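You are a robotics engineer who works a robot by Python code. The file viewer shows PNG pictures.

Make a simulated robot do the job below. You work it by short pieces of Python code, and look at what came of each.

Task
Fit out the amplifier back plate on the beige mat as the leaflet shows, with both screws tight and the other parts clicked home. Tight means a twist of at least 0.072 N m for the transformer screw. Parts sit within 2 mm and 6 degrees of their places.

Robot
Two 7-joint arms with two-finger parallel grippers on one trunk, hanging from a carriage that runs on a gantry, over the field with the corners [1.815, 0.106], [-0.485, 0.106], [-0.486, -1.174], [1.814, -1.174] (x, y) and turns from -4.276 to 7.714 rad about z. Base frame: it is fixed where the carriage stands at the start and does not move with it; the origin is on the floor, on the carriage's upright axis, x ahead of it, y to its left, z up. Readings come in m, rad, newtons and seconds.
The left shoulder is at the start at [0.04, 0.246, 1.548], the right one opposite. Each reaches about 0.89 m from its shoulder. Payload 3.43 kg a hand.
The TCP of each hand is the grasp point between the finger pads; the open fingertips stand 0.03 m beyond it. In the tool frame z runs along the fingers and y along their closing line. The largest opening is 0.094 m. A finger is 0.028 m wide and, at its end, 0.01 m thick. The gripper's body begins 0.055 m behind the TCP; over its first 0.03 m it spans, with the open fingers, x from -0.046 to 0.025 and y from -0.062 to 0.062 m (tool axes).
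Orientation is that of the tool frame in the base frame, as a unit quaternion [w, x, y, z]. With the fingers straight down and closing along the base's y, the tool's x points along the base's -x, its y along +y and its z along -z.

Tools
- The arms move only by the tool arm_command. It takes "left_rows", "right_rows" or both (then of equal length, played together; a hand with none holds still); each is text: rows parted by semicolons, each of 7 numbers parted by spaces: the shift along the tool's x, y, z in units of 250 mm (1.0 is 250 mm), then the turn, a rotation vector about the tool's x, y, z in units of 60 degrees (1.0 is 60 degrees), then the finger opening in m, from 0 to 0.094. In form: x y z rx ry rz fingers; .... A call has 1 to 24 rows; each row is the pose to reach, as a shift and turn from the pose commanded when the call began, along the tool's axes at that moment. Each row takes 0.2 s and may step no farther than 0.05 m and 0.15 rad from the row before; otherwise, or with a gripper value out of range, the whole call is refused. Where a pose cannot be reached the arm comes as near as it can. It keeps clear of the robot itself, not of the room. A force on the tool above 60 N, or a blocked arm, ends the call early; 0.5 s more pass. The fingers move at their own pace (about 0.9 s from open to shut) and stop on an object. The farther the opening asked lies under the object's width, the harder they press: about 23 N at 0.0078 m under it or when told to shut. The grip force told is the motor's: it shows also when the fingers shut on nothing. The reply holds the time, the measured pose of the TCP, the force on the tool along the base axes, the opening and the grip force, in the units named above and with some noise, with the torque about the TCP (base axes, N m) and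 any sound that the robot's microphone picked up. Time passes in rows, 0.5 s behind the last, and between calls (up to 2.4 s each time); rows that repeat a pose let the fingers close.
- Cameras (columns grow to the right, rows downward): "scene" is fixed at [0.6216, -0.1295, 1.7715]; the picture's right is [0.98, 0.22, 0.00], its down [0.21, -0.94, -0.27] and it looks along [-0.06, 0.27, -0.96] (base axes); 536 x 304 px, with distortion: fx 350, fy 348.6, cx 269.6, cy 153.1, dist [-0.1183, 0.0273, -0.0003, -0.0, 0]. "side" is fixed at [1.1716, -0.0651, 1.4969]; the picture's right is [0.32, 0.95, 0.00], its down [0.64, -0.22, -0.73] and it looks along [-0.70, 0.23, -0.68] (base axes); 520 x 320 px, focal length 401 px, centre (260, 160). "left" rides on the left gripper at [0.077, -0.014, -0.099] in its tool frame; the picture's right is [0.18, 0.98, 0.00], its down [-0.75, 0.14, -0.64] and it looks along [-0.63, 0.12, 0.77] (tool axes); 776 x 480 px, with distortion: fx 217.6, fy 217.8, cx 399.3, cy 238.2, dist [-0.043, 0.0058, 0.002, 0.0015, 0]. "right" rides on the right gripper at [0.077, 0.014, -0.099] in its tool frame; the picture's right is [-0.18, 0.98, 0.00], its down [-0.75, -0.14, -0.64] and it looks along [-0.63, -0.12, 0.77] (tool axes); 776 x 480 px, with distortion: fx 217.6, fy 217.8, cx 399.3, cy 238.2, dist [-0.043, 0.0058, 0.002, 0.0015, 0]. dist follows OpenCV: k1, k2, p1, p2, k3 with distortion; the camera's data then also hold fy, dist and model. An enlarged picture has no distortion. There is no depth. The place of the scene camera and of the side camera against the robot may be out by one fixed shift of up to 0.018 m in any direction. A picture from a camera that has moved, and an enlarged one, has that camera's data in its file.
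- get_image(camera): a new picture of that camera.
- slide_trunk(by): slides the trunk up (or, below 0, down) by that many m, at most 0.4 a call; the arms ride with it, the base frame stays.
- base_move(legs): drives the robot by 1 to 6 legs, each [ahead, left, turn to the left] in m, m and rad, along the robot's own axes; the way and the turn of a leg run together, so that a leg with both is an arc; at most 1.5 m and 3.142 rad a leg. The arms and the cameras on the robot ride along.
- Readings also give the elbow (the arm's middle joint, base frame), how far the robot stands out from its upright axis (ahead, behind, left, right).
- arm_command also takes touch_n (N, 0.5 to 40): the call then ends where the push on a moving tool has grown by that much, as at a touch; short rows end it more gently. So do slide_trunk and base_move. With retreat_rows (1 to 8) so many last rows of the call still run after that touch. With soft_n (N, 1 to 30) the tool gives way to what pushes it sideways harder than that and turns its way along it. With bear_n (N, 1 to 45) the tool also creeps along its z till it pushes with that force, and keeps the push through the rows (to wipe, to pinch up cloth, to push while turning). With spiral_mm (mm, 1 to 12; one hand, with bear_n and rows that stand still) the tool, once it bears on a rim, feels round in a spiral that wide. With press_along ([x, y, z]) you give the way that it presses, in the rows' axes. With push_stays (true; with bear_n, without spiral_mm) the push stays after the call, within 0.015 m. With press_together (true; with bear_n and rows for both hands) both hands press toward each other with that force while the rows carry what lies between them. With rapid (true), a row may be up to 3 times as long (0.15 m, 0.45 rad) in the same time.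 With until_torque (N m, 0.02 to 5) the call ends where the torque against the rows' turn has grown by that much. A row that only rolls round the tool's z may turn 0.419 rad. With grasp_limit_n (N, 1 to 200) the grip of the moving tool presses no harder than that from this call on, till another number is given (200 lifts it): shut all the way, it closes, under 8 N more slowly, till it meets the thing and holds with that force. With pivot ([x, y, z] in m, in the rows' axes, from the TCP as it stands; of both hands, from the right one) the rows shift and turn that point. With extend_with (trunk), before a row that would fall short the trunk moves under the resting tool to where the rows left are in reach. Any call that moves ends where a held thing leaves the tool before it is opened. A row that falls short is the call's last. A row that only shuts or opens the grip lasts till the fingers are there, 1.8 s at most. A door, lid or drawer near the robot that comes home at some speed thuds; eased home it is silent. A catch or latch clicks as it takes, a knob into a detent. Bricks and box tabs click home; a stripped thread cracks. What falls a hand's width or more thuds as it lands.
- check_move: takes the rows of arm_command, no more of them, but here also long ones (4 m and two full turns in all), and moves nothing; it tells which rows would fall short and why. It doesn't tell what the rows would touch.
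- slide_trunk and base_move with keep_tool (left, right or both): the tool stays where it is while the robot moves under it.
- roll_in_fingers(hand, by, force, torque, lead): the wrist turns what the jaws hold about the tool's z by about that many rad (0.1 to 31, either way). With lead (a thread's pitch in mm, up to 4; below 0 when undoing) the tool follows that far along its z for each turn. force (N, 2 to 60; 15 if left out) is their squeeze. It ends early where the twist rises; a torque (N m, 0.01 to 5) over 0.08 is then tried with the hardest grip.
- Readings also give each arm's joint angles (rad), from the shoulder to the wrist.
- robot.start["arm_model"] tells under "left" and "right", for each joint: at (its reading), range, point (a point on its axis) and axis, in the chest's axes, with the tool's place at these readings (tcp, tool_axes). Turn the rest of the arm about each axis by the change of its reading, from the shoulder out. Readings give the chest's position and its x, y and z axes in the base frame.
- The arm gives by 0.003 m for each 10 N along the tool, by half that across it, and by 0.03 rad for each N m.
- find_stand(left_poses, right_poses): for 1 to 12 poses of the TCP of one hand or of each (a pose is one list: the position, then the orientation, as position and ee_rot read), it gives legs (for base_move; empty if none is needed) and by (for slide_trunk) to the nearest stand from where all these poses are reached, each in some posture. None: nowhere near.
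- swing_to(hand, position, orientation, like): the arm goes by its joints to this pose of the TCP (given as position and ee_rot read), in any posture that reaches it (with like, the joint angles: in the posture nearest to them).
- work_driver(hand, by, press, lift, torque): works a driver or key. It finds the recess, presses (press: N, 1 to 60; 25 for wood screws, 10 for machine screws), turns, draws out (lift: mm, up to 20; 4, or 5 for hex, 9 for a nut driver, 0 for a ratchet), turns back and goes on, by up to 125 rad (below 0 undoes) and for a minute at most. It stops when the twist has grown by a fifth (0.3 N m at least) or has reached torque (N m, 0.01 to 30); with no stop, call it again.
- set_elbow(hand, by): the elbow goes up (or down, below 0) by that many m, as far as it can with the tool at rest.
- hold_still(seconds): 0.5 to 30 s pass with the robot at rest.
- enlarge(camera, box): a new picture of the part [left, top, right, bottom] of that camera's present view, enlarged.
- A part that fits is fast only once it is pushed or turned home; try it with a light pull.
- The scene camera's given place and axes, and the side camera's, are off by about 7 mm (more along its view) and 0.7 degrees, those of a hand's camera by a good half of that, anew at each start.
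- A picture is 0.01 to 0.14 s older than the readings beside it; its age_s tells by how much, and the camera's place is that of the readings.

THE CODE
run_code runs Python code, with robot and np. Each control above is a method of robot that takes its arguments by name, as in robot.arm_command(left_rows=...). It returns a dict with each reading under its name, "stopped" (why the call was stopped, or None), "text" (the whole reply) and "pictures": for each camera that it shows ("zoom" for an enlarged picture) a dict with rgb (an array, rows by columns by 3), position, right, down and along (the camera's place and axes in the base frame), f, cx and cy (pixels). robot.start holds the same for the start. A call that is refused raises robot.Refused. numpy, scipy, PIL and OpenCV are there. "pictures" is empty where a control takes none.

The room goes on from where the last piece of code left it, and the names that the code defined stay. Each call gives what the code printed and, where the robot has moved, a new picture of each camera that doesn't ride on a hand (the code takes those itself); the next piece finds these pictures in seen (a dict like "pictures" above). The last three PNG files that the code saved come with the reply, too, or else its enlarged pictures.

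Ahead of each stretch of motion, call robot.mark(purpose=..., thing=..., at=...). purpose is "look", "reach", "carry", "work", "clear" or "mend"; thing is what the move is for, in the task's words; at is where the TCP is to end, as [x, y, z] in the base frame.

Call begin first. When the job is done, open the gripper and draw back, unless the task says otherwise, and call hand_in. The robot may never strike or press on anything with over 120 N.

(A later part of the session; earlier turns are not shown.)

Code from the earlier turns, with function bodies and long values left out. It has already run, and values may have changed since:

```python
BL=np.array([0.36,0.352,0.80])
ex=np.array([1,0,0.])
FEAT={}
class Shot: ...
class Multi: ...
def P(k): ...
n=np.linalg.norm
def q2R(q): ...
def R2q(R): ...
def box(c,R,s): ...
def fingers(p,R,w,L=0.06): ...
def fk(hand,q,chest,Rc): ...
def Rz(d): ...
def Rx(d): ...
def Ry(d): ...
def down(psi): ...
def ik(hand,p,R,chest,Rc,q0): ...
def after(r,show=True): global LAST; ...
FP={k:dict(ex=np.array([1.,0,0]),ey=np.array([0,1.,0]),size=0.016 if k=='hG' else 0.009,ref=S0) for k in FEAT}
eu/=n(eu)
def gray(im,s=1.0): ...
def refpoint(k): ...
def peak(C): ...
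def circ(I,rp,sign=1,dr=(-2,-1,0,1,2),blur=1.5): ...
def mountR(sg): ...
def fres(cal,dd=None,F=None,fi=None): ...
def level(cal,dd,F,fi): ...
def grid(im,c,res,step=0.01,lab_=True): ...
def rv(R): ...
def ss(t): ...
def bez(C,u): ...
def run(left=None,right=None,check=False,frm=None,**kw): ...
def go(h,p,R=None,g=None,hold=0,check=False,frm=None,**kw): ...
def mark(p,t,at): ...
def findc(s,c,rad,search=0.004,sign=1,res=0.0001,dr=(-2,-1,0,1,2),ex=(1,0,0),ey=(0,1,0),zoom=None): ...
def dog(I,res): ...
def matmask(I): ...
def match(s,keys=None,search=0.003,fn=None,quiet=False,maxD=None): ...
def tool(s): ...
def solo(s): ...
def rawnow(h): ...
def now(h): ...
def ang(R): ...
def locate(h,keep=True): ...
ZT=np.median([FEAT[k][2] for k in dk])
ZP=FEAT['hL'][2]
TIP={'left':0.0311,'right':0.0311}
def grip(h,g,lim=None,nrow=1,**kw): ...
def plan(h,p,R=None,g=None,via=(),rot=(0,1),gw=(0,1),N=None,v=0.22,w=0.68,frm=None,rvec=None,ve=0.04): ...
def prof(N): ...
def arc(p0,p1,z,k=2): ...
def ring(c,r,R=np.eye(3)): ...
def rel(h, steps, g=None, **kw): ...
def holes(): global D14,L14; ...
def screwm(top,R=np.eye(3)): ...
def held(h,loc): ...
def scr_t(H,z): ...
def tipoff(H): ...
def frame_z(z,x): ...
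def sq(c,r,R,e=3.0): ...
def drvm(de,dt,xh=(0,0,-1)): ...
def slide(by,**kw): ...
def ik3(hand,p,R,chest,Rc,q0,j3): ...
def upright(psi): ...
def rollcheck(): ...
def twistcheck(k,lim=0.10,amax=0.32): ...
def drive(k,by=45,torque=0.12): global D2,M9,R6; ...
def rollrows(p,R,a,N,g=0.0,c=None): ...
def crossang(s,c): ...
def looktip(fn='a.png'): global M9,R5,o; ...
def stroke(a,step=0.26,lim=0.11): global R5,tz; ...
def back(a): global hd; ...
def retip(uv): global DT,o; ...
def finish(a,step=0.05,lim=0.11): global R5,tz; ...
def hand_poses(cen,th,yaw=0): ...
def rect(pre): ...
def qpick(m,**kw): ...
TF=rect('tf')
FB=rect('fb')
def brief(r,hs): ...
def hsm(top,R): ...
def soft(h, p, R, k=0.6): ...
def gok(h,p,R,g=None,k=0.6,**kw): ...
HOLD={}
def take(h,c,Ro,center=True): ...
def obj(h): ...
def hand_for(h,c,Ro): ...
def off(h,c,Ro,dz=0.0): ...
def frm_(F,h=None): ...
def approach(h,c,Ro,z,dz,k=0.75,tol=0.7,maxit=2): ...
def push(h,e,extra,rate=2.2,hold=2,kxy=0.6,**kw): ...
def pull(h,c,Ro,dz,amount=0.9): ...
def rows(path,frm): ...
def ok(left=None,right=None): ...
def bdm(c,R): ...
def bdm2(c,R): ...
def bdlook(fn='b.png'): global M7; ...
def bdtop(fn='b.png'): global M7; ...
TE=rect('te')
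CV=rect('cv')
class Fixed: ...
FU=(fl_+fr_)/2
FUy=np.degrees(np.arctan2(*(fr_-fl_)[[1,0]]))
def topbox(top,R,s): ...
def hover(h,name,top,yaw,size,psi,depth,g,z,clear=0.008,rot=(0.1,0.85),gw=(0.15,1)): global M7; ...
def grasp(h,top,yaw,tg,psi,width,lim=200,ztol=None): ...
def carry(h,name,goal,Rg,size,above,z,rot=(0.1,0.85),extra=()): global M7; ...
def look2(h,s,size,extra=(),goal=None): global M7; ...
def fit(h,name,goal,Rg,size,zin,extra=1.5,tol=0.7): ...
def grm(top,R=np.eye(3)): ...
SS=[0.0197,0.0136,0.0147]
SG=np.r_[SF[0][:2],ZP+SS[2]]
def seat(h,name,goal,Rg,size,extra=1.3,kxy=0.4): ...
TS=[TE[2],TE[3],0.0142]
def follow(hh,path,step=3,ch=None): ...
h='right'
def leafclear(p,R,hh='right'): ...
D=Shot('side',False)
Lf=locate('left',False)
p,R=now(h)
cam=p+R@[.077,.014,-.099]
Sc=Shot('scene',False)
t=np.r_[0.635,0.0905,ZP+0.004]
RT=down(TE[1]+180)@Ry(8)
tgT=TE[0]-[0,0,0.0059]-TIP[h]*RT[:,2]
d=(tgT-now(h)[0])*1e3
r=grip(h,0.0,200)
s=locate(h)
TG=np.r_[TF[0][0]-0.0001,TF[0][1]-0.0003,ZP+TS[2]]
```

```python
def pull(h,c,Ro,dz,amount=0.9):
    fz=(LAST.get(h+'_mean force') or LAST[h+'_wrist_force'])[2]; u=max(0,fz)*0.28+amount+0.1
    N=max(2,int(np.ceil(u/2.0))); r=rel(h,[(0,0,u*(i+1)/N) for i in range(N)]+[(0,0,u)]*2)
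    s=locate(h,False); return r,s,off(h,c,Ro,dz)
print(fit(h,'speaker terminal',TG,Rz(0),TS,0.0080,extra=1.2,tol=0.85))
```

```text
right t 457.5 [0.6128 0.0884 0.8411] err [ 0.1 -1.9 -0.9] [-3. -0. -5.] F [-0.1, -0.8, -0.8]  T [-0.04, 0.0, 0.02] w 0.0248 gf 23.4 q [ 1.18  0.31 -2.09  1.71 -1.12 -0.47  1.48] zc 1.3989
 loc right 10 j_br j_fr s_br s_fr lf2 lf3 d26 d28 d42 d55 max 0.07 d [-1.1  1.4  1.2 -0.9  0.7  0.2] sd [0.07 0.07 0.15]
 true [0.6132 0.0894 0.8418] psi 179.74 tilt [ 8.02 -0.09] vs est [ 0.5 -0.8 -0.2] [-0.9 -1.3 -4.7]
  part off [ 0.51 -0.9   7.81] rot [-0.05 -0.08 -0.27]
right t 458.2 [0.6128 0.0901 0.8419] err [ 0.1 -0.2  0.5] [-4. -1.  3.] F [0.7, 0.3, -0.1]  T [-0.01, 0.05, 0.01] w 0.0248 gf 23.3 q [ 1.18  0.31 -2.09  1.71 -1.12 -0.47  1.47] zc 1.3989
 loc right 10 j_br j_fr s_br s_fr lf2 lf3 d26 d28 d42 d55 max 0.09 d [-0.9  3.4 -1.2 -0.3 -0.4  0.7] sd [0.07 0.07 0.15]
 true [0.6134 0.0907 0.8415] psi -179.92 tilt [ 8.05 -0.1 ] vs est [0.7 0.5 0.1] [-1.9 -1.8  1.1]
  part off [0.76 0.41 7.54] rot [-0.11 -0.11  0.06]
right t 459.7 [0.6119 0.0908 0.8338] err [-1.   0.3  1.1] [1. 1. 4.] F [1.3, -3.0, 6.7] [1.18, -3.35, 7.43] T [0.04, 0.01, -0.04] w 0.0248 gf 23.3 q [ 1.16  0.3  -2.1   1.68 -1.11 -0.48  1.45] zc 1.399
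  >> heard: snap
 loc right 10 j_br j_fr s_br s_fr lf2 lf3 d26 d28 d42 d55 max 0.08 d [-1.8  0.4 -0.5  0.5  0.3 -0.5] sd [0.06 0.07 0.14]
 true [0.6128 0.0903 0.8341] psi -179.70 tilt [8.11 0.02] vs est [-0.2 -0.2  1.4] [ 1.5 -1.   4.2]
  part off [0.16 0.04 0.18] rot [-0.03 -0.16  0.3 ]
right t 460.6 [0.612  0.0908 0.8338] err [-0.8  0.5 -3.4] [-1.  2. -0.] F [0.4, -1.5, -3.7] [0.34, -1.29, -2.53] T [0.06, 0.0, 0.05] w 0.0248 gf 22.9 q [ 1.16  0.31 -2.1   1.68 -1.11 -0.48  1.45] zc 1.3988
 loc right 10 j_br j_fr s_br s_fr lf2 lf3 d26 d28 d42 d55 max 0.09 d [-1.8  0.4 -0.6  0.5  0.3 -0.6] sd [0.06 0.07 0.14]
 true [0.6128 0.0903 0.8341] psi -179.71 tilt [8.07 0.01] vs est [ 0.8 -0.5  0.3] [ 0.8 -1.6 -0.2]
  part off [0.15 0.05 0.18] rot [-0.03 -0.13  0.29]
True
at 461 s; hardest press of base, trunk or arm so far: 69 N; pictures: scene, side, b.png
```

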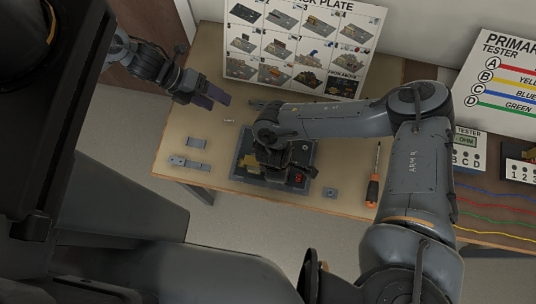

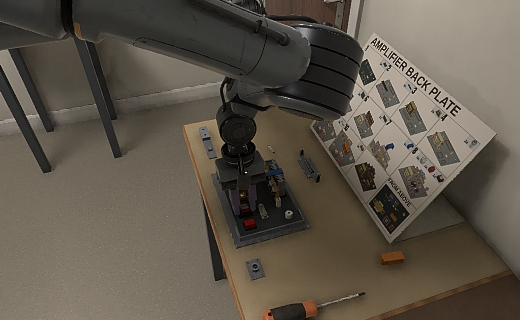

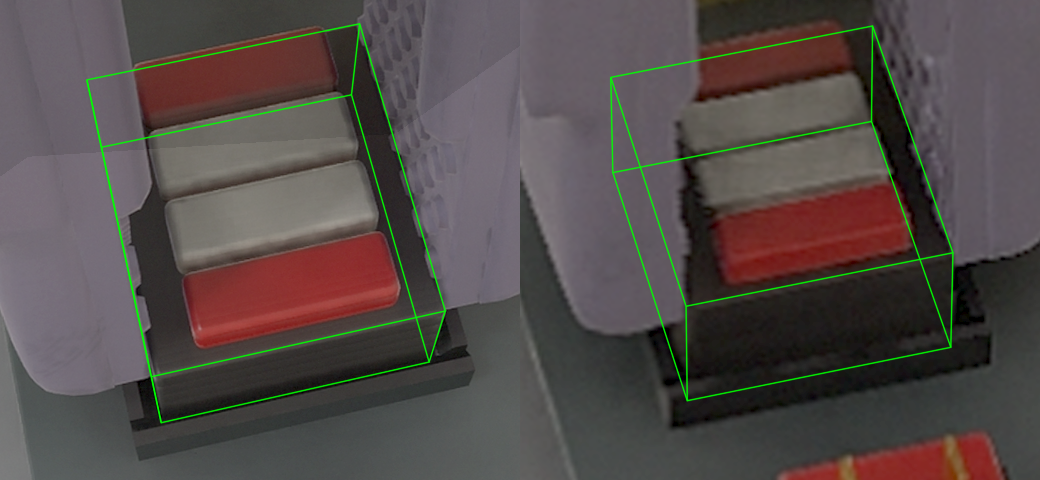

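```python
s=locate('right'); Lf=locate('left'); D=Shot('side',False); Sc=Shot('scene',False)
t=np.r_[FB[0][:2],ZP+0.006]
def fum(c,R,L=0.0325,r=0.00315):
    c=np.array(c); R=np.asarray(R); Q=R@Ry(90); return [ring(c+R[:,0]*L/2,r,Q),ring(c-R[:,0]*L/2,r,Q)]
M7=Multi([(s,t+[0.008,0,0],.035),(D,t,.05)],'a.png',cols=2,W=600,H=560,gain=1.5)
M8=Multi([(Lf,FU,.045),(D,FU,.045),(Sc,FU,.045)],'b.png',cols=3,W=420,H=420,gain=1.6,draw=fum(FU,Rz(FUy)))
p,R=now('left')
M9=Multi([(Sc,p+0.01*R[:,2],.12),(Lf,p+R@[0,-.036,.02],.05),(Lf,p+R@[0,.036,.02],.05)],'c.png',cols=3,W=420,H=420,gain=2.0,draw=[[p+R@[x,sy*0.033,z] for x,z in[(-.014,0),(-.014,.0311),(.014,.0311),(.014,0)]] for sy in(-1,1)])
```

```text
loc right 10 j_br j_fr s_br s_fr lf2 lf3 d26 d28 d42 d55 max 0.08 d [-1.8  0.5 -0.5  0.5  0.3 -0.6] sd [0.06 0.07 0.14]
 true [0.6128 0.0903 0.8341] psi -179.71 tilt [8.08 0.02] vs est [ 0.  0. -0.] [ 0.1 -0.  -0. ]
 loc left 25 j_bl j_br s_bl s_br s_fl s_fr g_bl g_br g_fl b_l b_r lf5 lf6 d2 d26 d27 d28 d31 d38 d42 d44 d46 d47 d54 d99 max 0.17 d [-1.7 -0.7 -2.  -0.6 -0.8  0.6] sd [0.06 0.1  0.09]
 true [0.3997 0.2112 0.9513] psi -89.93 tilt [40.47 -0.05] vs est [-0.1 -0.4  0.2] [-0.1  0.4 -0.2]
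at 461 s; hardest press of base, trunk or arm so far: 69 N; pictures: a.png, b.png, c.png
```

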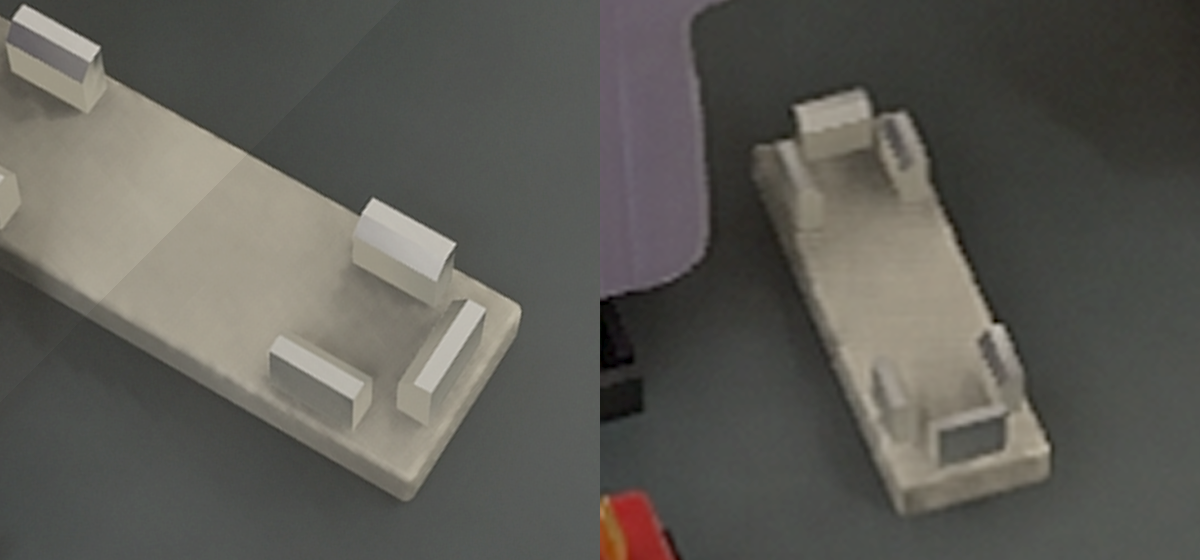

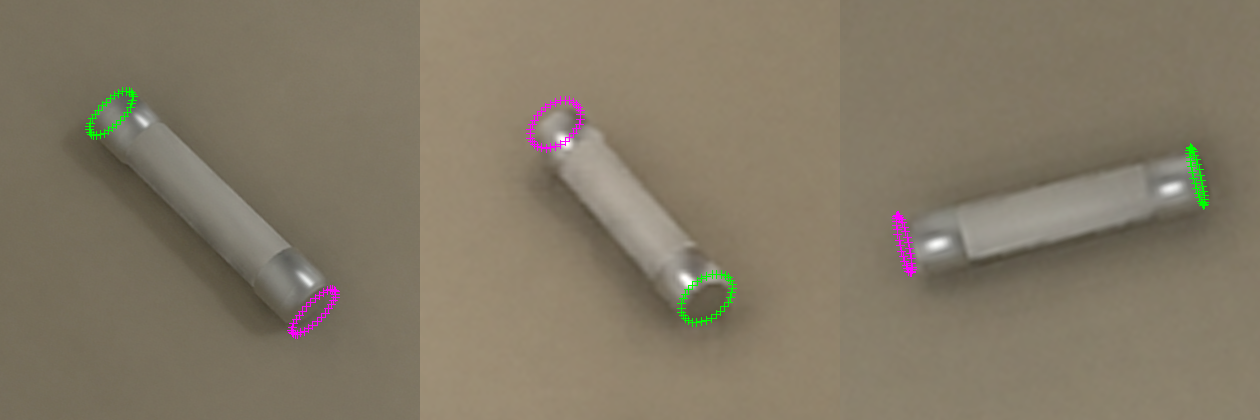

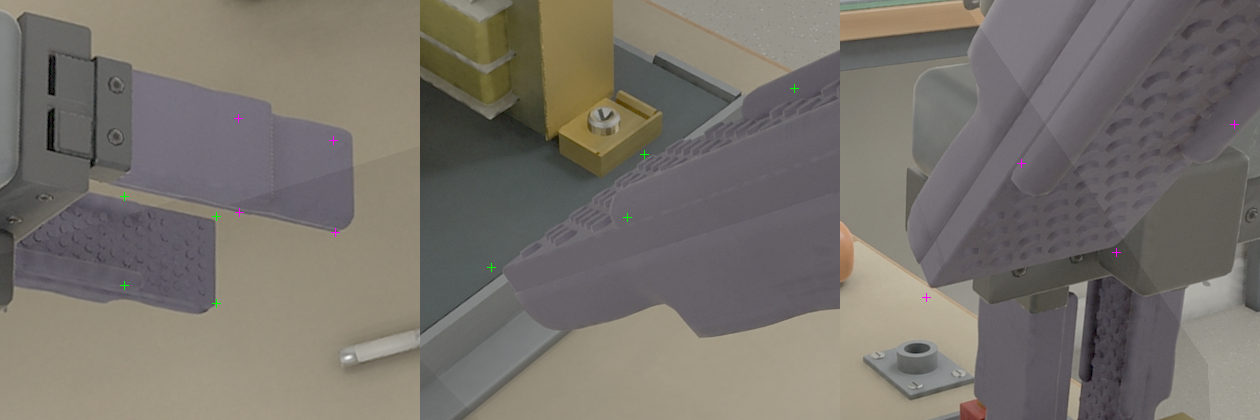

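```python
FC=np.r_[FB[0][:2],ZP]
def holder(top=0.0092):
    o=[topbox(FC+[0,0,.004],Rz(0),[FB[2],FB[3],.004])]
    o.append(sum([topbox(FC+[sx*.0122,sy*.0046,top],Rz(0),[.0056,.002,top-.004]) for sx in(-1,1) for sy in(-1,1)],[]))
    o.append(sum([topbox(FC+[sx*.0176,0,top],Rz(0),[.002,.006,top-.004]) for sx in(-1,1)],[]))
    return o
M7=Multi([(s,t,.048),(D,t,.045)],'a.png',cols=2,W=640,H=600,gain=1.4,draw=holder())
M8=Multi([(s,t,.048),(D,t,.045),(Sc,t,.048)],'b.png',cols=3,W=520,H=520,gain=1.3)
```

```text
at 461 s; hardest press of base, trunk or arm so far: 69 N; pictures: a.png, b.png
```

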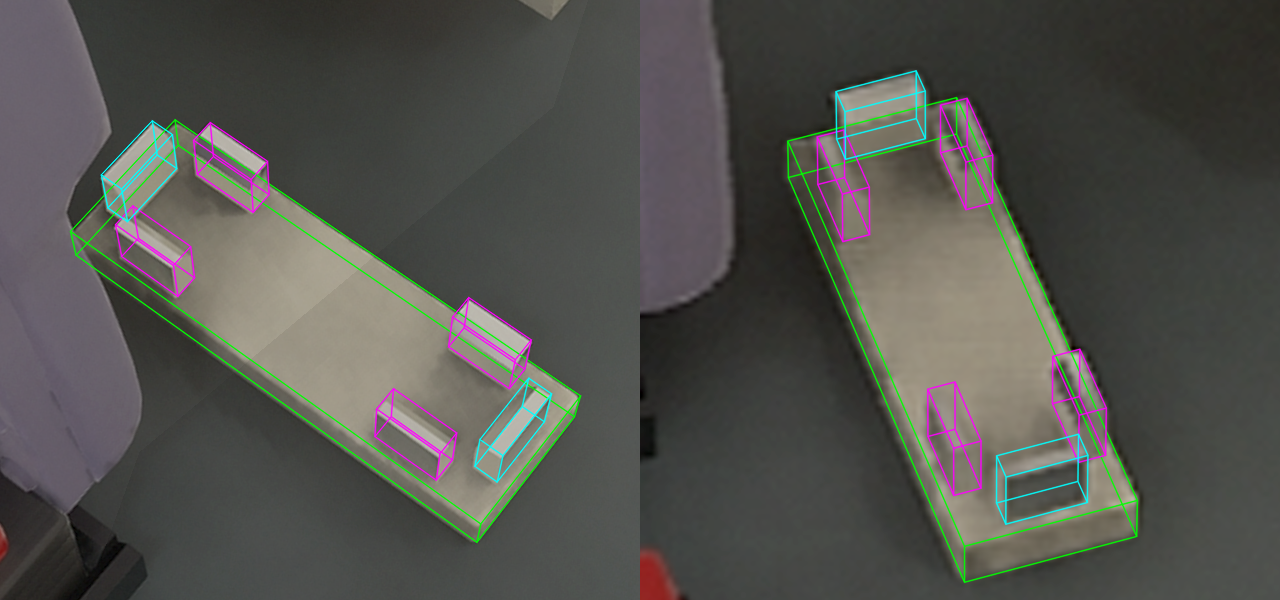

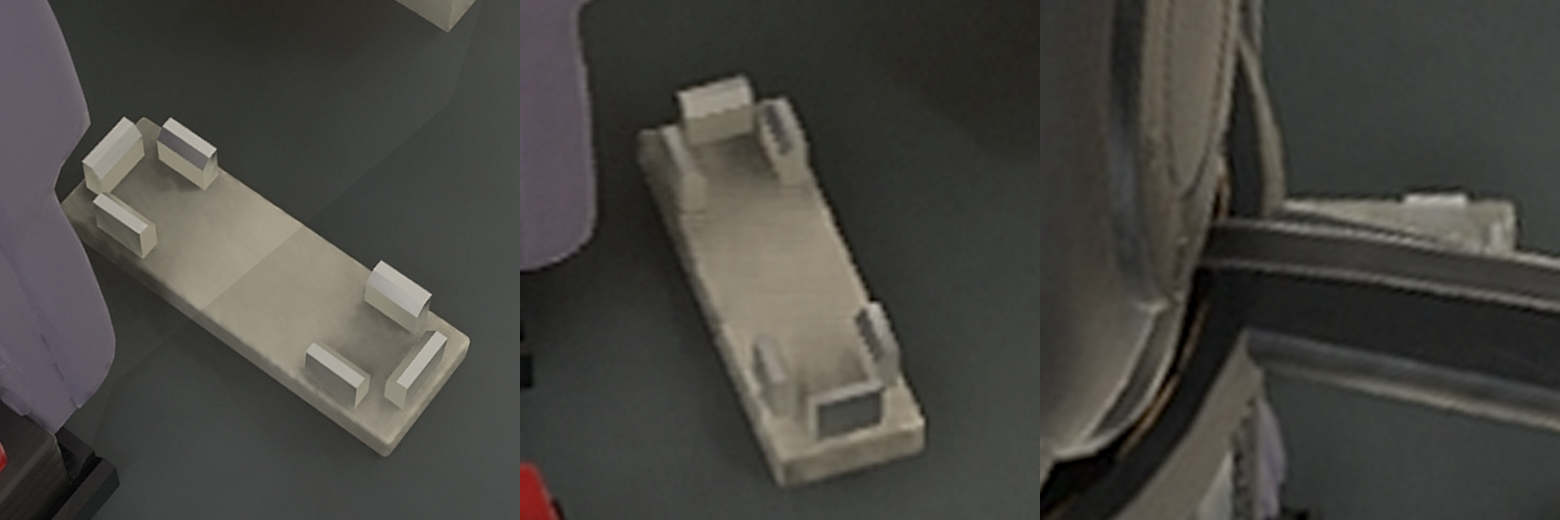

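```python
M7=Multi([(D,CV[0]+[-0.02,0.02,0],.16),(Sc,CV[0]+[-0.02,0.02,0],.16),(s,CV[0],.08)],'a.png',cols=3,W=480,H=480,gain=1.4,draw=[topbox(CV[0],Rz(CV[1]),[CV[2],CV[3],.0145]),[BL+0.42*ex+b*eu for b in np.arange(-0.02,0.2,0.01)]])
FU2=FU+Rz(FUy)@[0.0003,0,0]; FU2[2]=ZT+0.00315
RF=down(FUy)@Ry(-25); print(RF[:,2],RF[:,0])
CN=np.array([0.011,0,0.0281])
tF=np.r_[(FU2+Rz(FUy)@[-0.003,0,0])[:2],ZT+0.0042]-RF@CN
FG=np.r_[FB[0][:2],ZP+0.00715]; RFP=down(0)@Ry(-25); tFP=FG+[-0.003,0,0.00105]-RFP@CN
print(tF,tFP)
p0=now('left')[0]; hiF=tF+[0,0,0.018]
pl=plan('left',hiF,RF,0.020,via=[np.r_[hiF[:2],0.90]],rot=(0,0.85),gw=(0.1,1))
pl2=plan('left',tFP,RFP,via=arc(tF,tFP,0.93,3),rot=(0.1,0.85),frm=(tF,RF))
follow('left',pl+[(tF,RF,0)]+pl2,step=4); run(left=pl,check=True)
body=np.array([[x,y,z] for x in(-.046,.025) for y in(-.062,.062) for z in(-.055,-.085)])
print(np.round(tFP+body@RFP.T,3)); print('cam',tFP+RFP@[.077,-.014,-.099], tF+RF@[.077,-.014,-.099])
```

```text
[ 0.4167  0.0702 -0.9063] [-0.8937 -0.1506 -0.4226]
[0.4184 0.223  0.8132] [0.6275 0.1296 0.8329]
0 [0.401 0.212 0.949] psi -87.69  [ 0.65  0.69 -1.    1.58 -1.03  0.01 -1.06] 0.0 elbow [ 0.06 -0.03  1.19] wrist [0.27 0.21 1.08]
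4 [0.409 0.217 0.921] psi -62.99  [ 0.75  0.7  -1.24  1.6  -0.83 -0.06 -0.51] 0.0 elbow [ 0.05 -0.01  1.2 ] wrist [0.29 0.2  1.07]
8 [0.415 0.221 0.89 ] psi -33.33  [ 0.75  0.64 -1.28  1.54 -0.82 -0.2  -0.01] 0.0 elbow [ 0.07 -0.    1.19] wrist [0.31 0.2  1.05]
12 [0.418 0.223 0.859] psi -0.67 t [ 0.77  0.55 -1.32  1.43 -0.86 -0.27  0.49] 0.0 elbow [0.1  0.01 1.18] wrist [0.33 0.21 1.03]
16 [0.418 0.223 0.831] psi 9.56 ti [ 0.78  0.49 -1.39  1.33 -0.84 -0.25  0.63] 0.0 elbow [0.12 0.02 1.18] wrist [0.34 0.21 1.  ]
20 [0.421 0.222 0.868] psi 8.94 ti [ 0.84  0.54 -1.4   1.44 -0.89 -0.26  0.72] 0.0 elbow [0.1  0.03 1.2 ] wrist [0.34 0.21 1.04]
24 [0.556 0.161 0.921] psi 2.93 ti [ 1.    0.31 -1.59  1.6  -0.93 -0.36  1.04] 0.0 elbow [0.17 0.08 1.22] wrist [0.48 0.16 1.09]
28 [0.627 0.13  0.856] psi 0.00 ti [ 0.82  0.1  -1.56  1.33 -0.85 -0.44  0.84] 0.0 elbow [0.25 0.05 1.17] wrist [0.55 0.13 1.03]
31 [0.627 0.13  0.833] psi 0.00 ti [ 0.73  0.08 -1.48  1.25 -0.83 -0.48  0.7 ] 0.0 elbow [0.25 0.03 1.15] wrist [0.55 0.13 1.01]
17 rows: every row is in reach
[[0.646 0.068 0.902]
 [0.633 0.068 0.929]
 [0.646 0.192 0.902]
 [0.633 0.192 0.929]
 [0.582 0.068 0.872]
 [0.569 0.068 0.899]
 [0.582 0.192 0.872]
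 [0.569 0.192 0.899]]
cam [0.5159 0.1156 0.89  ] [0.3107 0.1907 0.8704]
at 461 s; hardest press of base, trunk or arm so far: 69 N; pictures: scene, side, a.png
```

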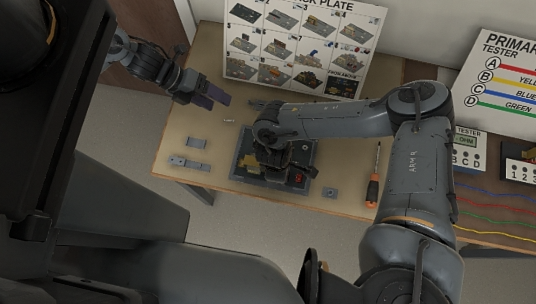

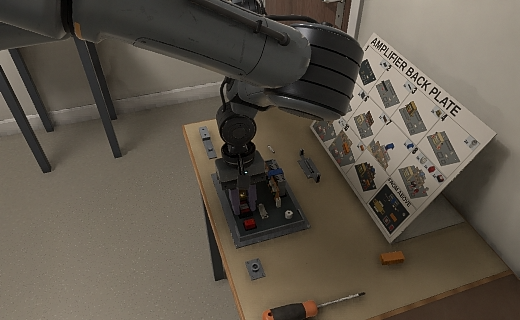

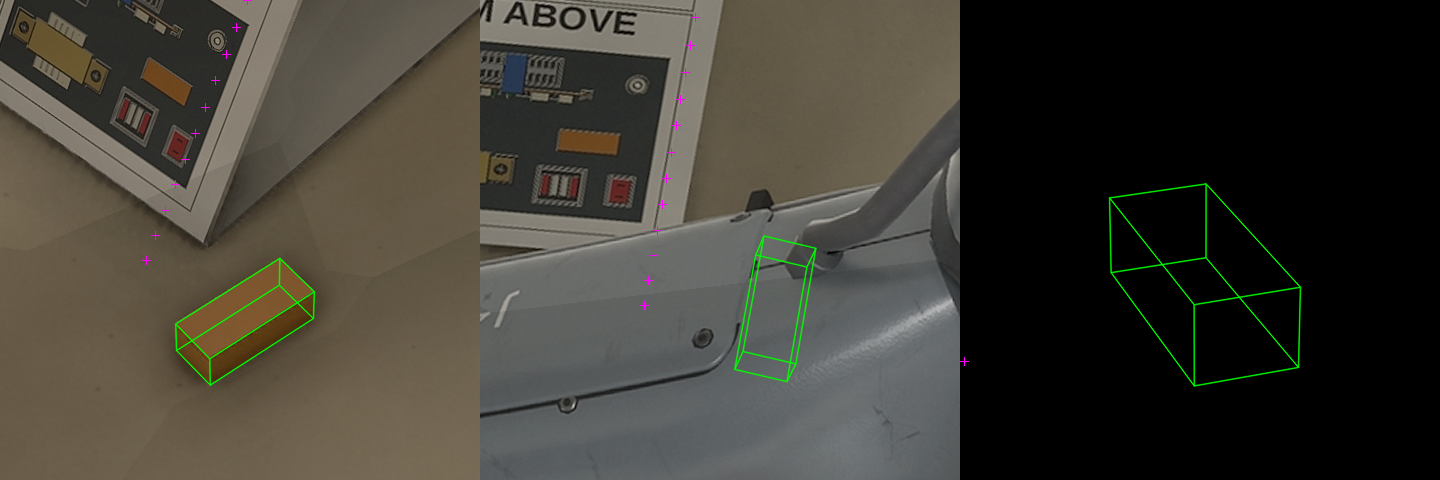

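```python
Pl=np.array([FEAT[k] if k in FEAT else FP[k] for k in FP if k.startswith('lf')]); print(Pl)
c0=Pl.mean(0); NL=np.linalg.svd(Pl-c0)[2][2]; NL*=np.sign(NL[2]); print(NL,(Pl-c0)@NL); BL=c0
print(M7.hitp((206,244),c0,NL),M7.hitp((285,2),c0,NL),M7.hitp((685,222),c0,NL),M7.hitp((722,2),c0,NL))
for psi,tl in [(CV[1]+90,0),(CV[1]+180,0),(CV[1]+180,4)]:
    R_=down(psi)@Ry(tl); p_=CV[0]-[0,0,.008]-TIP['right']*R_[:,2]; B_=p_+body@R_.T
    print(psi,tl,[(round(b[0],3),round((b-c0)@NL,3)) for b in B_[::2]], np.round(p_+R_@[.077,.014,-.099],3),leafclear(p_,R_))
    pr=plan('right',p_+[0,0,.04],R_,0.06,via=arc(now('right')[0],p_+[0,0,.04],0.92,3),rot=(0.15,0.9)); follow('right',pr+[(p_,R_,0)],step=40); print(ok(right=pr))
```

```text
[[0.3904 0.3989 0.8541]
 [0.4352 0.374  0.8106]
 [0.4902 0.399  0.854 ]
 [0.53   0.3765 0.815 ]
 [0.6396 0.3891 0.8368]
 [0.7145 0.3692 0.8021]
 [0.7593 0.3718 0.8063]
 [0.7194 0.4018 0.8585]
 [0.585  0.4441 0.932 ]
 [0.6996 0.4441 0.932 ]
 [0.4703 0.444  0.9322]
 [0.7606 0.4413 0.9269]]
[ 0.0008 -0.8663  0.4995] [ 0. -0.  0. -0.  0.  0. -0.  0. -0.  0.  0. -0.]
[0.7916 0.3592 0.7846] [0.7861 0.4044 0.863 ] [0.7912 0.3665 0.7973] [0.7901 0.4086 0.8703]
170.39917698188174 0 [(np.float64(0.789), np.float64(-0.002)), (np.float64(0.768), np.float64(0.104)), (np.float64(0.859), np.float64(0.008)), (np.float64(0.838), np.float64(0.114))] [0.897 0.316 0.916] (np.float64(-0.002), np.float64(0.103))
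0 [0.613 0.09  0.84 ] psi -179.71 [ 1.14  0.33 -2.06  1.7  -1.15 -0.5   1.44] 0.0 elbow [0.82 0.12 1.25] wrist [0.59 0.09 1.03]
15 [0.824 0.343 0.817] psi 170.40  [ 1.06  0.46 -1.71  0.66 -0.99 -0.    0.45] 0.0 elbow [0.86 0.11 1.24] wrist [0.82 0.34 1.01]
True
260.39917698188174 0 [(np.float64(0.755), np.float64(0.088)), (np.float64(0.877), np.float64(0.106)), (np.float64(0.767), np.float64(0.027)), (np.float64(0.889), np.float64(0.045))] [0.85  0.416 0.916] (np.float64(0.027), np.float64(0.016))
0 [0.613 0.09  0.84 ] psi -179.71 [ 1.14  0.33 -2.06  1.7  -1.15 -0.5   1.44] 0.0 elbow [0.82 0.12 1.25] wrist [0.59 0.09 1.03]
18 [0.824 0.343 0.817] psi -99.60  [ 1.07  0.46 -1.71  0.66 -0.99 -0.   -1.12] 0.0 elbow [0.86 0.11 1.24] wrist [0.82 0.34 1.01]
True
260.39917698188174 4 [(np.float64(0.754), np.float64(0.091)), (np.float64(0.876), np.float64(0.109)), (np.float64(0.766), np.float64(0.033)), (np.float64(0.888), np.float64(0.051))] [0.849 0.407 0.921] (np.float64(0.033), np.float64(0.026))
0 [0.613 0.09  0.84 ] psi -179.71 [ 1.14  0.33 -2.06  1.7  -1.15 -0.5   1.44] 0.0 elbow [0.82 0.12 1.25] wrist [0.59 0.09 1.03]
18 [0.823 0.341 0.817] psi -99.60  [ 1.03  0.54 -1.63  0.82 -0.94 -0.14 -1.11] 0.0 elbow [0.89 0.09 1.24] wrist [0.82 0.33 1.01]
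True
at 461 s; hardest press of base, trunk or arm so far: 69 N; pictures: scene, side
```

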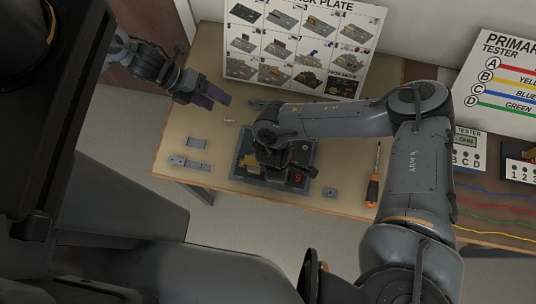

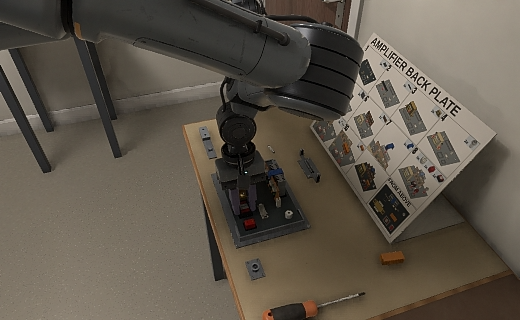

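```python
h='right'
mark('clear','speaker terminal',now(h)[0]+[0,0,.03]); grip(h,0.035)
CS=[CV[2],CV[3],0.0145]; RC=down(CV[1]+180); tC=CV[0]+Rz(CV[1])@[0.003,0,0]-[0,0,.0085]-TIP[h]*RC[:,2]; hiC=tC+[0,0,0.03]
pr=plan(h,hiC,RC,via=arc(now(h)[0],hiC,0.92,3),rot=(0.15,0.9)); assert ok(right=pr)
mark('reach','fuse cover',tC); r=run(right=pr); assert not r['stopped']
h='left'
pl=plan('left',hiF,RF,0.020,via=[np.r_[hiF[:2],0.90]],rot=(0,0.85),gw=(0.1,1)); assert ok(left=pl)
mark('reach','fuse',tF); r=run(left=pl); s=locate(h); D=Shot('side',False); Sc=Shot('scene',False)
def tipline(hh,w=None):
    p,R=now(hh); w=LAST[hh+'_grip_width'] if w is None else w; T=TIP[hh]; o=[]
    for sy in(-1,1):
        pts=[(-.014,0.01)]+[(-.011-.003*np.cos(a),T-.003+.003*np.sin(a)) for a in np.linspace(0,np.pi/2,4)]+[(.011+.003*np.sin(a),T-.003+.003*np.cos(a)) for a in np.linspace(0,np.pi/2,4)]+[(.014,0.01)]
        pts=[p+R@[x,sy*w/2,z] for x,z in pts]; o+=[(a,b) for a,b in zip(pts[:-1],pts[1:])]
    return o
print(type(topbox(FC,Rz(0),[1,1,1])[0]),np.shape(topbox(FC,Rz(0),[1,1,1])[0]))
M7=Multi([(s,FU2,.06),(D,FU2,.07),(Sc,FU2,.07)],'b.png',cols=3,W=460,H=460,gain=1.6,draw=fum(FU2,Rz(FUy),0.032)+[tipline(h)])
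```

```text
right t 461.8 [0.6122 0.0905 0.8351] err [-0.6  0.2  1. ] [-1.  2.  1.] F [0.1, 0.1, -0.4] [0.1, -0.41, -0.82] T [0.03, -0.01, 0.01] w 0.0351 gf 0.0 q [ 1.16  0.31 -2.1   1.68 -1.11 -0.48  1.45] zc 1.3989
right t 465.8 [0.8227 0.345  0.8457] err [-1.5 -0.8 -0.6] [1. 3. 1.] F [0.6, 0.6, 0.5]  T [-0.03, 0.04, -0.01] w 0.0351 gf 0.0 q [ 1.29  0.49 -2.18  0.91 -0.82  0.22 -0.77] zc 1.3985
left t 469.5 [0.4186 0.2222 0.8313] err [ 0.2 -0.8  0.1] [ 1. -2. -8.] F [0.4, -0.1, 0.1]  T [-0.01, -0.02, -0.03] w 0.0207 gf 0.2 q [ 0.4   0.3  -0.63  1.26 -1.11 -0.66  0.19] zc 1.3985
 loc left 6 j_fl lf0 lf1 lf3 d47 d99 max 0.08 d [ 0.7 -1.4 -1.4  1.3  0.6 -0.6] sd [0.08 0.08 0.08]
 true [0.4182 0.223  0.8318] psi 9.06 tilt [24.04  3.96] vs est [-0.2 -0.1  0.6] [ 2.4 -2.6 -7.9]
<class 'numpy.ndarray'> (5, 3)
at 470 s; hardest press of base, trunk or arm so far: 69 N; pictures: scene, side, b.png
```

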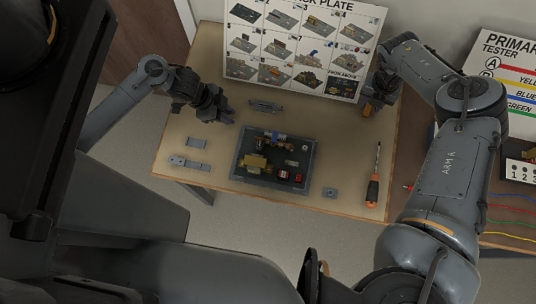

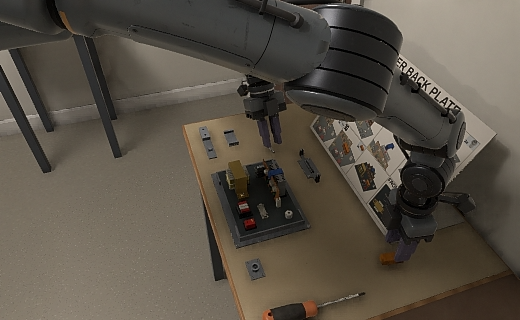

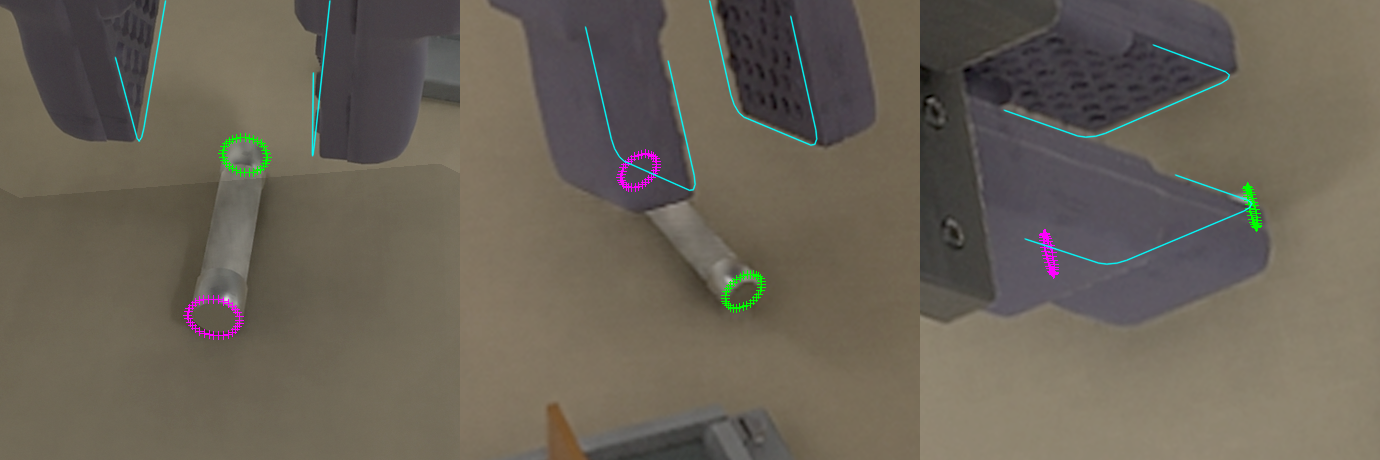

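```python
r=gok(h,tF,RF,v=0.035,ve=0.02); s=locate(h); p,R=now(h)
cn=p+R@CN; print('corner over mat',(cn[2]-0.003-ZT)*1e3,'along/across',Rz(FUy).T@(cn-FU2)*1e3)
D=Shot('side',False); Sc=Shot('scene',False)
M7=Multi([(s,FU2,.05),(D,FU2,.06)],'b.png',cols=2,W=520,H=460,gain=1.7,draw=fum(FU2,Rz(FUy),0.032)+[tipline(h)])
```

```text
left t 470.6 [0.4196 0.2237 0.8134] err [1.2 0.7 0.2] [-1.  7.  2.] F [-1.2, -1.5, 0.9]  T [-0.04, 0.01, 0.01] w 0.0207 gf 0.1 q [ 0.4   0.29 -0.66  1.19 -1.05 -0.64  0.14] zc 1.3986
 loc left 4 lf0 lf1 d47 d99 max 0.08 d [ 0.3 -0.4 -2.5  1.  -1.1 -0.1] sd [0.14 0.08 0.13]
 true [0.4187 0.2241 0.8128] psi 9.57 tilt [23.46  4.1 ] vs est [ 0.3  1.1 -0.4] [1.  7.8 1.2]
corner over mat 0.781103742118261 along/across [-2.778   1.1121  0.6311]
at 471 s; hardest press of base, trunk or arm so far: 69 N; pictures: scene, side, b.png
```

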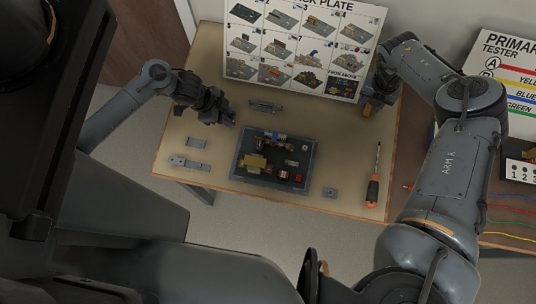

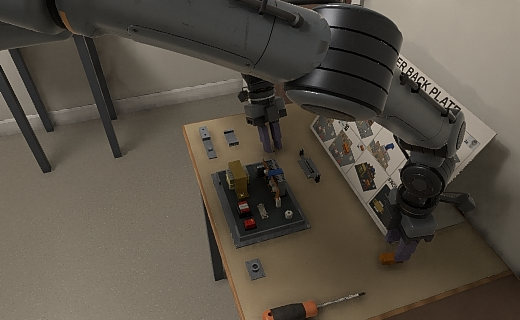

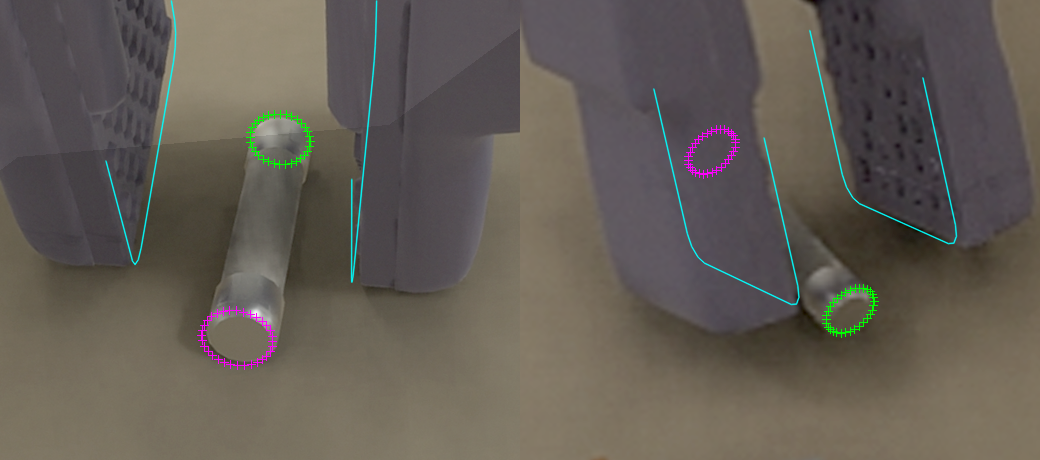

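```python
r=rel(h,[(0,0,0.4)],g=0.0,grasp_limit_n=16); s=locate(h); p,R=now(h)
cn=p+R@CN; print('corner over mat',(cn[2]-0.003-ZT)*1e3,'along/across',Rz(FUy).T@(cn-FU2)*1e3)
take(h,FU2,Rz(FUy)); c,Ro=obj(h)
D=Shot('side',False)
M7=Multi([(s,FU2,.045),(D,FU2,.06)],'b.png',cols=2,W=520,H=460,gain=1.7,draw=fum(c,Ro,0.032)+[tipline(h)])
```

```text
left t 471.8 [0.4182 0.2237 0.8126] err [-0.5 -0.4 -0.6] [-2. -1. -1.] F [0.1, -0.9, 1.2]  T [0.0, 0.02, -0.02] w 0.0054 gf 23.1 q [ 0.4   0.29 -0.65  1.2  -1.05 -0.64  0.14] zc 1.3985
 loc left 5 j_fl lf0 lf1 d47 d99 max 0.11 d [ 0.9 -1.3 -0.4  0.5  0.2 -0.2] sd [0.09 0.08 0.07]
 true [0.4179 0.2239 0.813 ] psi 9.54 tilt [23.55  4.08] vs est [-0.8 -0.2 -0.2] [-0.2 -1.5 -0.7]
corner over mat 1.0240378303678632 along/across [-3.5286  1.027   0.874 ]
  in tool [ 8.16 -1.03 30.36]
at 472 s; hardest press of base, trunk or arm so far: 69 N; pictures: scene, side, b.png
```

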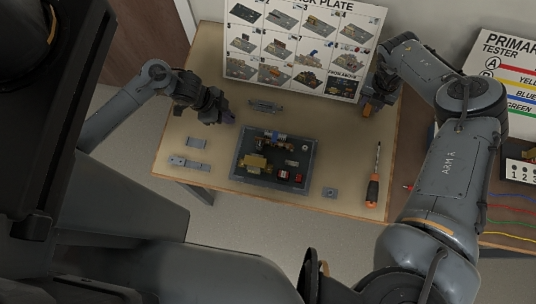

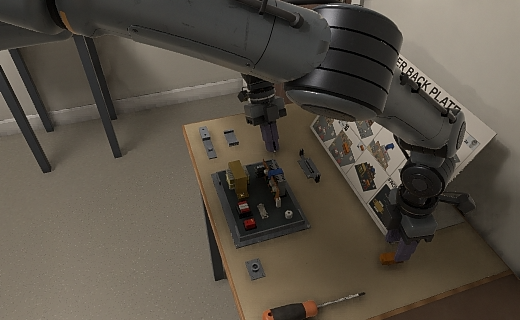

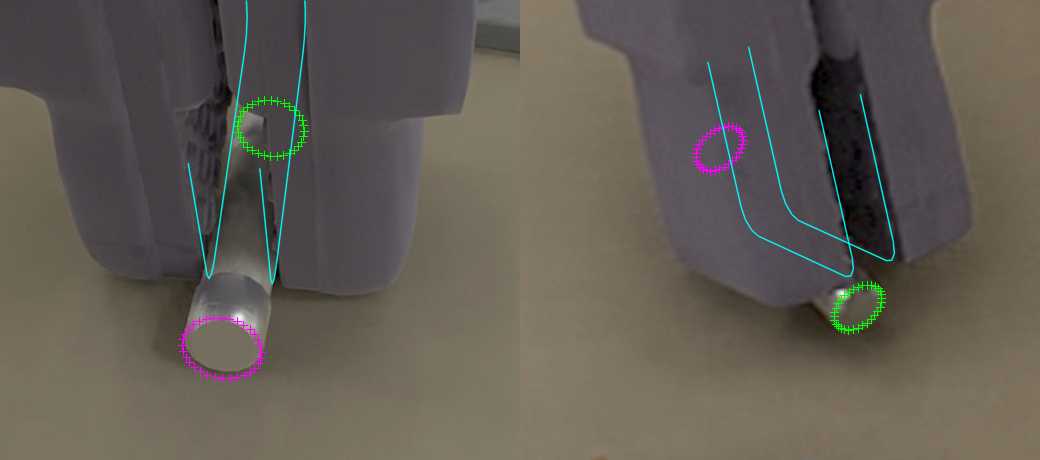

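```python
HOLD[h][0][:]+=now(h)[1].T@(Rz(FUy)@[0.0002,0,0])
t1,Rt=hand_for(h,FG+[0,0,0.013],Rz(0)); p0=now(h)[0]; f=soft(h,t1,Rt)
pa=plan(h,t1,Rt,via=arc(p0,t1,0.935,3),rot=(0.1,0.85),v=0.18,ve=0.025,frm=f); pa+=[pa[-1]]
P_=np.array([p+R@HOLD[h][0] for p,R,g in pa]); print(np.round(P_,3))
assert all(q[2]>0.868 for q in P_ if 0.48<q[0]<0.60)
assert ok(left=pa); mark('carry','fuse',hand_for(h,FG,Rz(0))[0]); r=run(left=pa,frm={h:f})
s=locate(h); e=off(h,FG,Rz(0)); c,Ro=obj(h); D=Shot('side',False); Sc=Shot('scene',False)
M7=Multi([(s,c-[0,0,.005],.055),(D,c-[0,0,.005],.06),(Sc,c-[0,0,.005],.06)],'b.png',cols=3,W=480,H=480,gain=1.6,draw=fum(c,Ro,0.0317)+[tipline(h)]+holder()[1:2])
```

```text
[[0.424 0.225 0.787]
 [0.424 0.225 0.803]
 [0.425 0.224 0.832]
 [0.435 0.22  0.864]
 [0.459 0.208 0.884]
 [0.489 0.195 0.893]
 [0.519 0.181 0.896]
 [0.55  0.167 0.896]
 [0.581 0.153 0.893]
 [0.609 0.14  0.884]
 [0.626 0.133 0.868]
 [0.631 0.13  0.851]
 [0.632 0.13  0.838]
 [0.632 0.13  0.828]
 [0.632 0.13  0.821]
 [0.632 0.13  0.816]
 [0.632 0.13  0.815]
 [0.632 0.13  0.815]]
left t 475.5 [0.6261 0.1279 0.848 ] err [-0.9 -1.6  2.4] [-3. -3. -1.] F [0.4, 0.2, 0.0]  T [0.0, 0.01, 0.0] w 0.0054 gf 14.1 q [ 0.55  0.07 -1.18  1.28 -0.96 -0.68  0.51] zc 1.3988
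 loc left 15 s_br s_fr g_bl g_br g_fl lf4 lf5 lf6 lf7 lf9 lf11 d26 d27 d31 d55 max 0.10 d [ 0.2 -0.9  0.1  1.3 -0.3  0.9] sd [0.1  0.09 0.07]
 true [0.626  0.1288 0.8475] psi 0.04 tilt [24.09 -0.14] vs est [-0.1  0.9 -0.6] [ 0.6 -0.2  0.8]
  part off [-0.87 -0.84 14.79] rot [-0.15 -0.21 -0.02]
at 476 s; hardest press of base, trunk or arm so far: 69 N; pictures: scene, side, b.png
```

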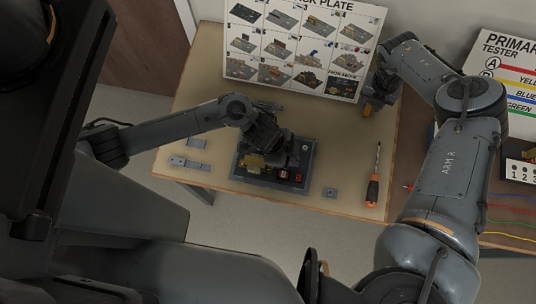

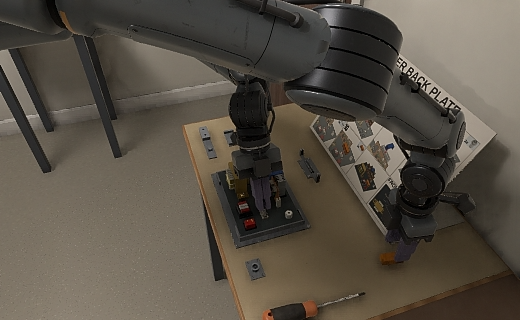

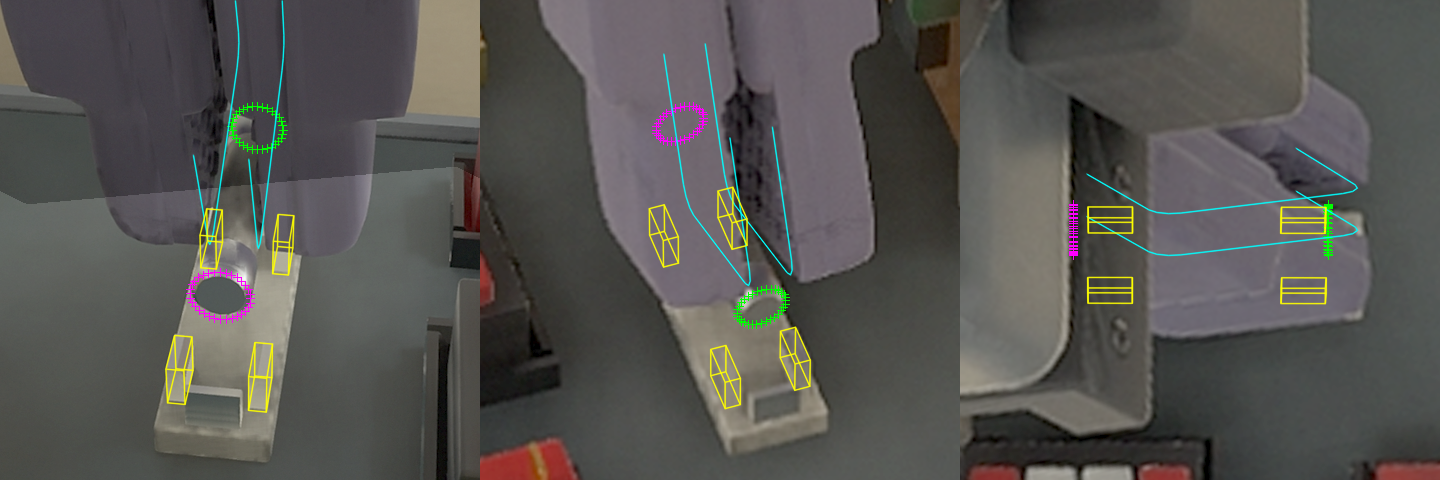

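```python
s,e=approach(h,FG,Rz(0),0.0070,0.0,tol=0.75)
c,Ro=obj(h); D=Shot('side',False)
M7=Multi([(s,c-[0,0,.003],.045),(D,c-[0,0,.003],.05)],'b.png',cols=2,W=560,H=520,gain=1.6,draw=fum(c,Ro,0.0317))
```

```text
left t 476.8 [0.6274 0.1289 0.8389] err [ 0.4 -0.7 -0.8] [-4. -2.  1.] F [0.7, 0.1, -0.1]  T [0.01, -0.02, 0.02] w 0.0054 gf 14.2 q [ 0.54  0.06 -1.18  1.25 -0.93 -0.67  0.48] zc 1.3988
 loc left 12 s_fr g_bl g_br g_fl lf4 lf5 lf6 lf7 lf9 lf11 d26 d55 max 0.07 d [ 1.1  0.8 -1.8  0.7 -0.3  0.2] sd [0.1  0.09 0.08]
 true [0.6273 0.1293 0.839 ] psi 0.07 tilt [24.06 -0.13] vs est [ 0.4 -0.3 -0.7] [-2.5 -3.1  0.1]
  part off [ 0.5  -0.41  6.29] rot [-0.14 -0.18  0.  ]
at 477 s; hardest press of base, trunk or arm so far: 69 N; pictures: scene, side, b.png
```

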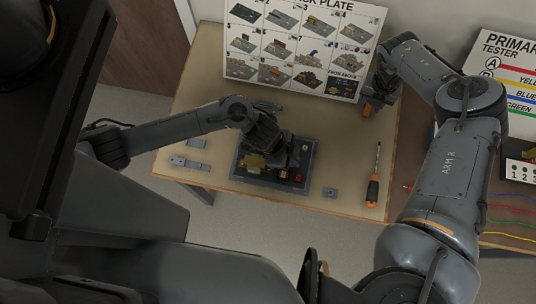

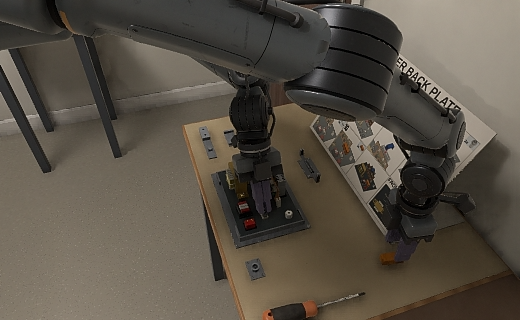

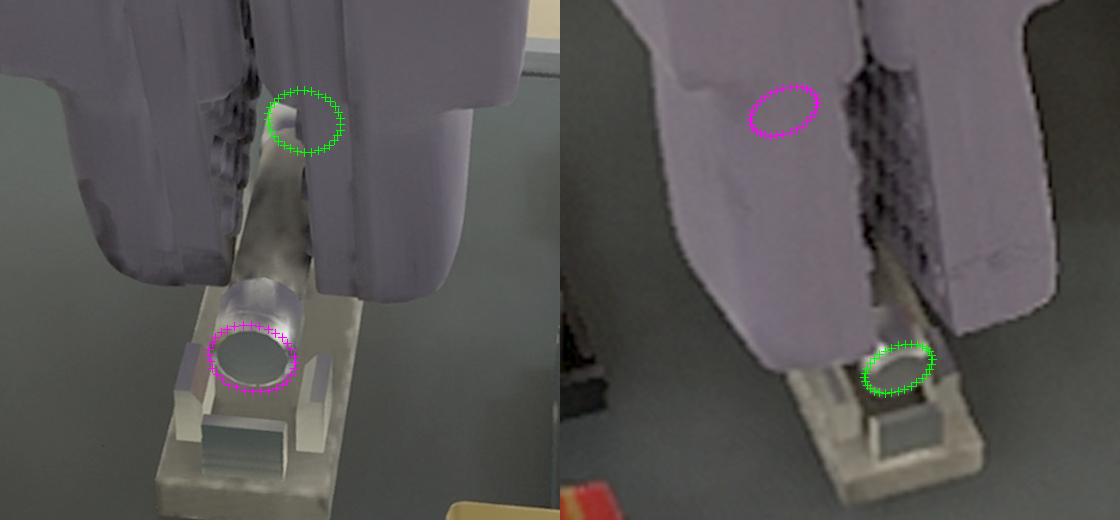

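```python
mark('work','fuse',hand_for(h,FG,Rz(0))[0])
r=push(h,e,1.0,rate=2.0,kxy=0.6); s=locate(h,False); e=off(h,FG,Rz(0)); snap='snap' in r['text'] or 'click' in r['text']
if snap: r,s,e=pull(h,FG,Rz(0),0.0,0.7)
D=Shot('side',False); print(snap)
M7=Multi([(s,FG,.045),(D,FG,.05)],'b.png',cols=2,W=560,H=520,gain=1.6,draw=fum(FG,Rz(0),0.0317))
```

```text
left t 478.2 [0.6269 0.129  0.8358] err [-0.2 -0.5  4.2] [-2. -2. -1.] F [-0.8, -1.5, 5.4] [-0.83, -1.24, 5.41] T [-0.02, 0.02, -0.01] w 0.0054 gf 14.2 q [ 0.54  0.06 -1.19  1.23 -0.92 -0.66  0.47] zc 1.3988
 loc left 12 s_fr g_bl g_br g_fl lf4 lf5 lf6 lf7 lf9 lf11 d26 d55 max 0.08 d [-0.6 -0.1 -0.8  0.3 -0.5  0.8] sd [0.1  0.09 0.07]
 true [0.6272 0.1299 0.835 ] psi 0.04 tilt [24.15 -0.19] vs est [ 0.3  1.  -0.8] [ 1.1  0.1 -0.1]
  part off [0.38 0.24 2.37] rot [-0.18 -0.28 -0.05]
False
at 478 s; hardest press of base, trunk or arm so far: 69 N; pictures: scene, side, b.png
```

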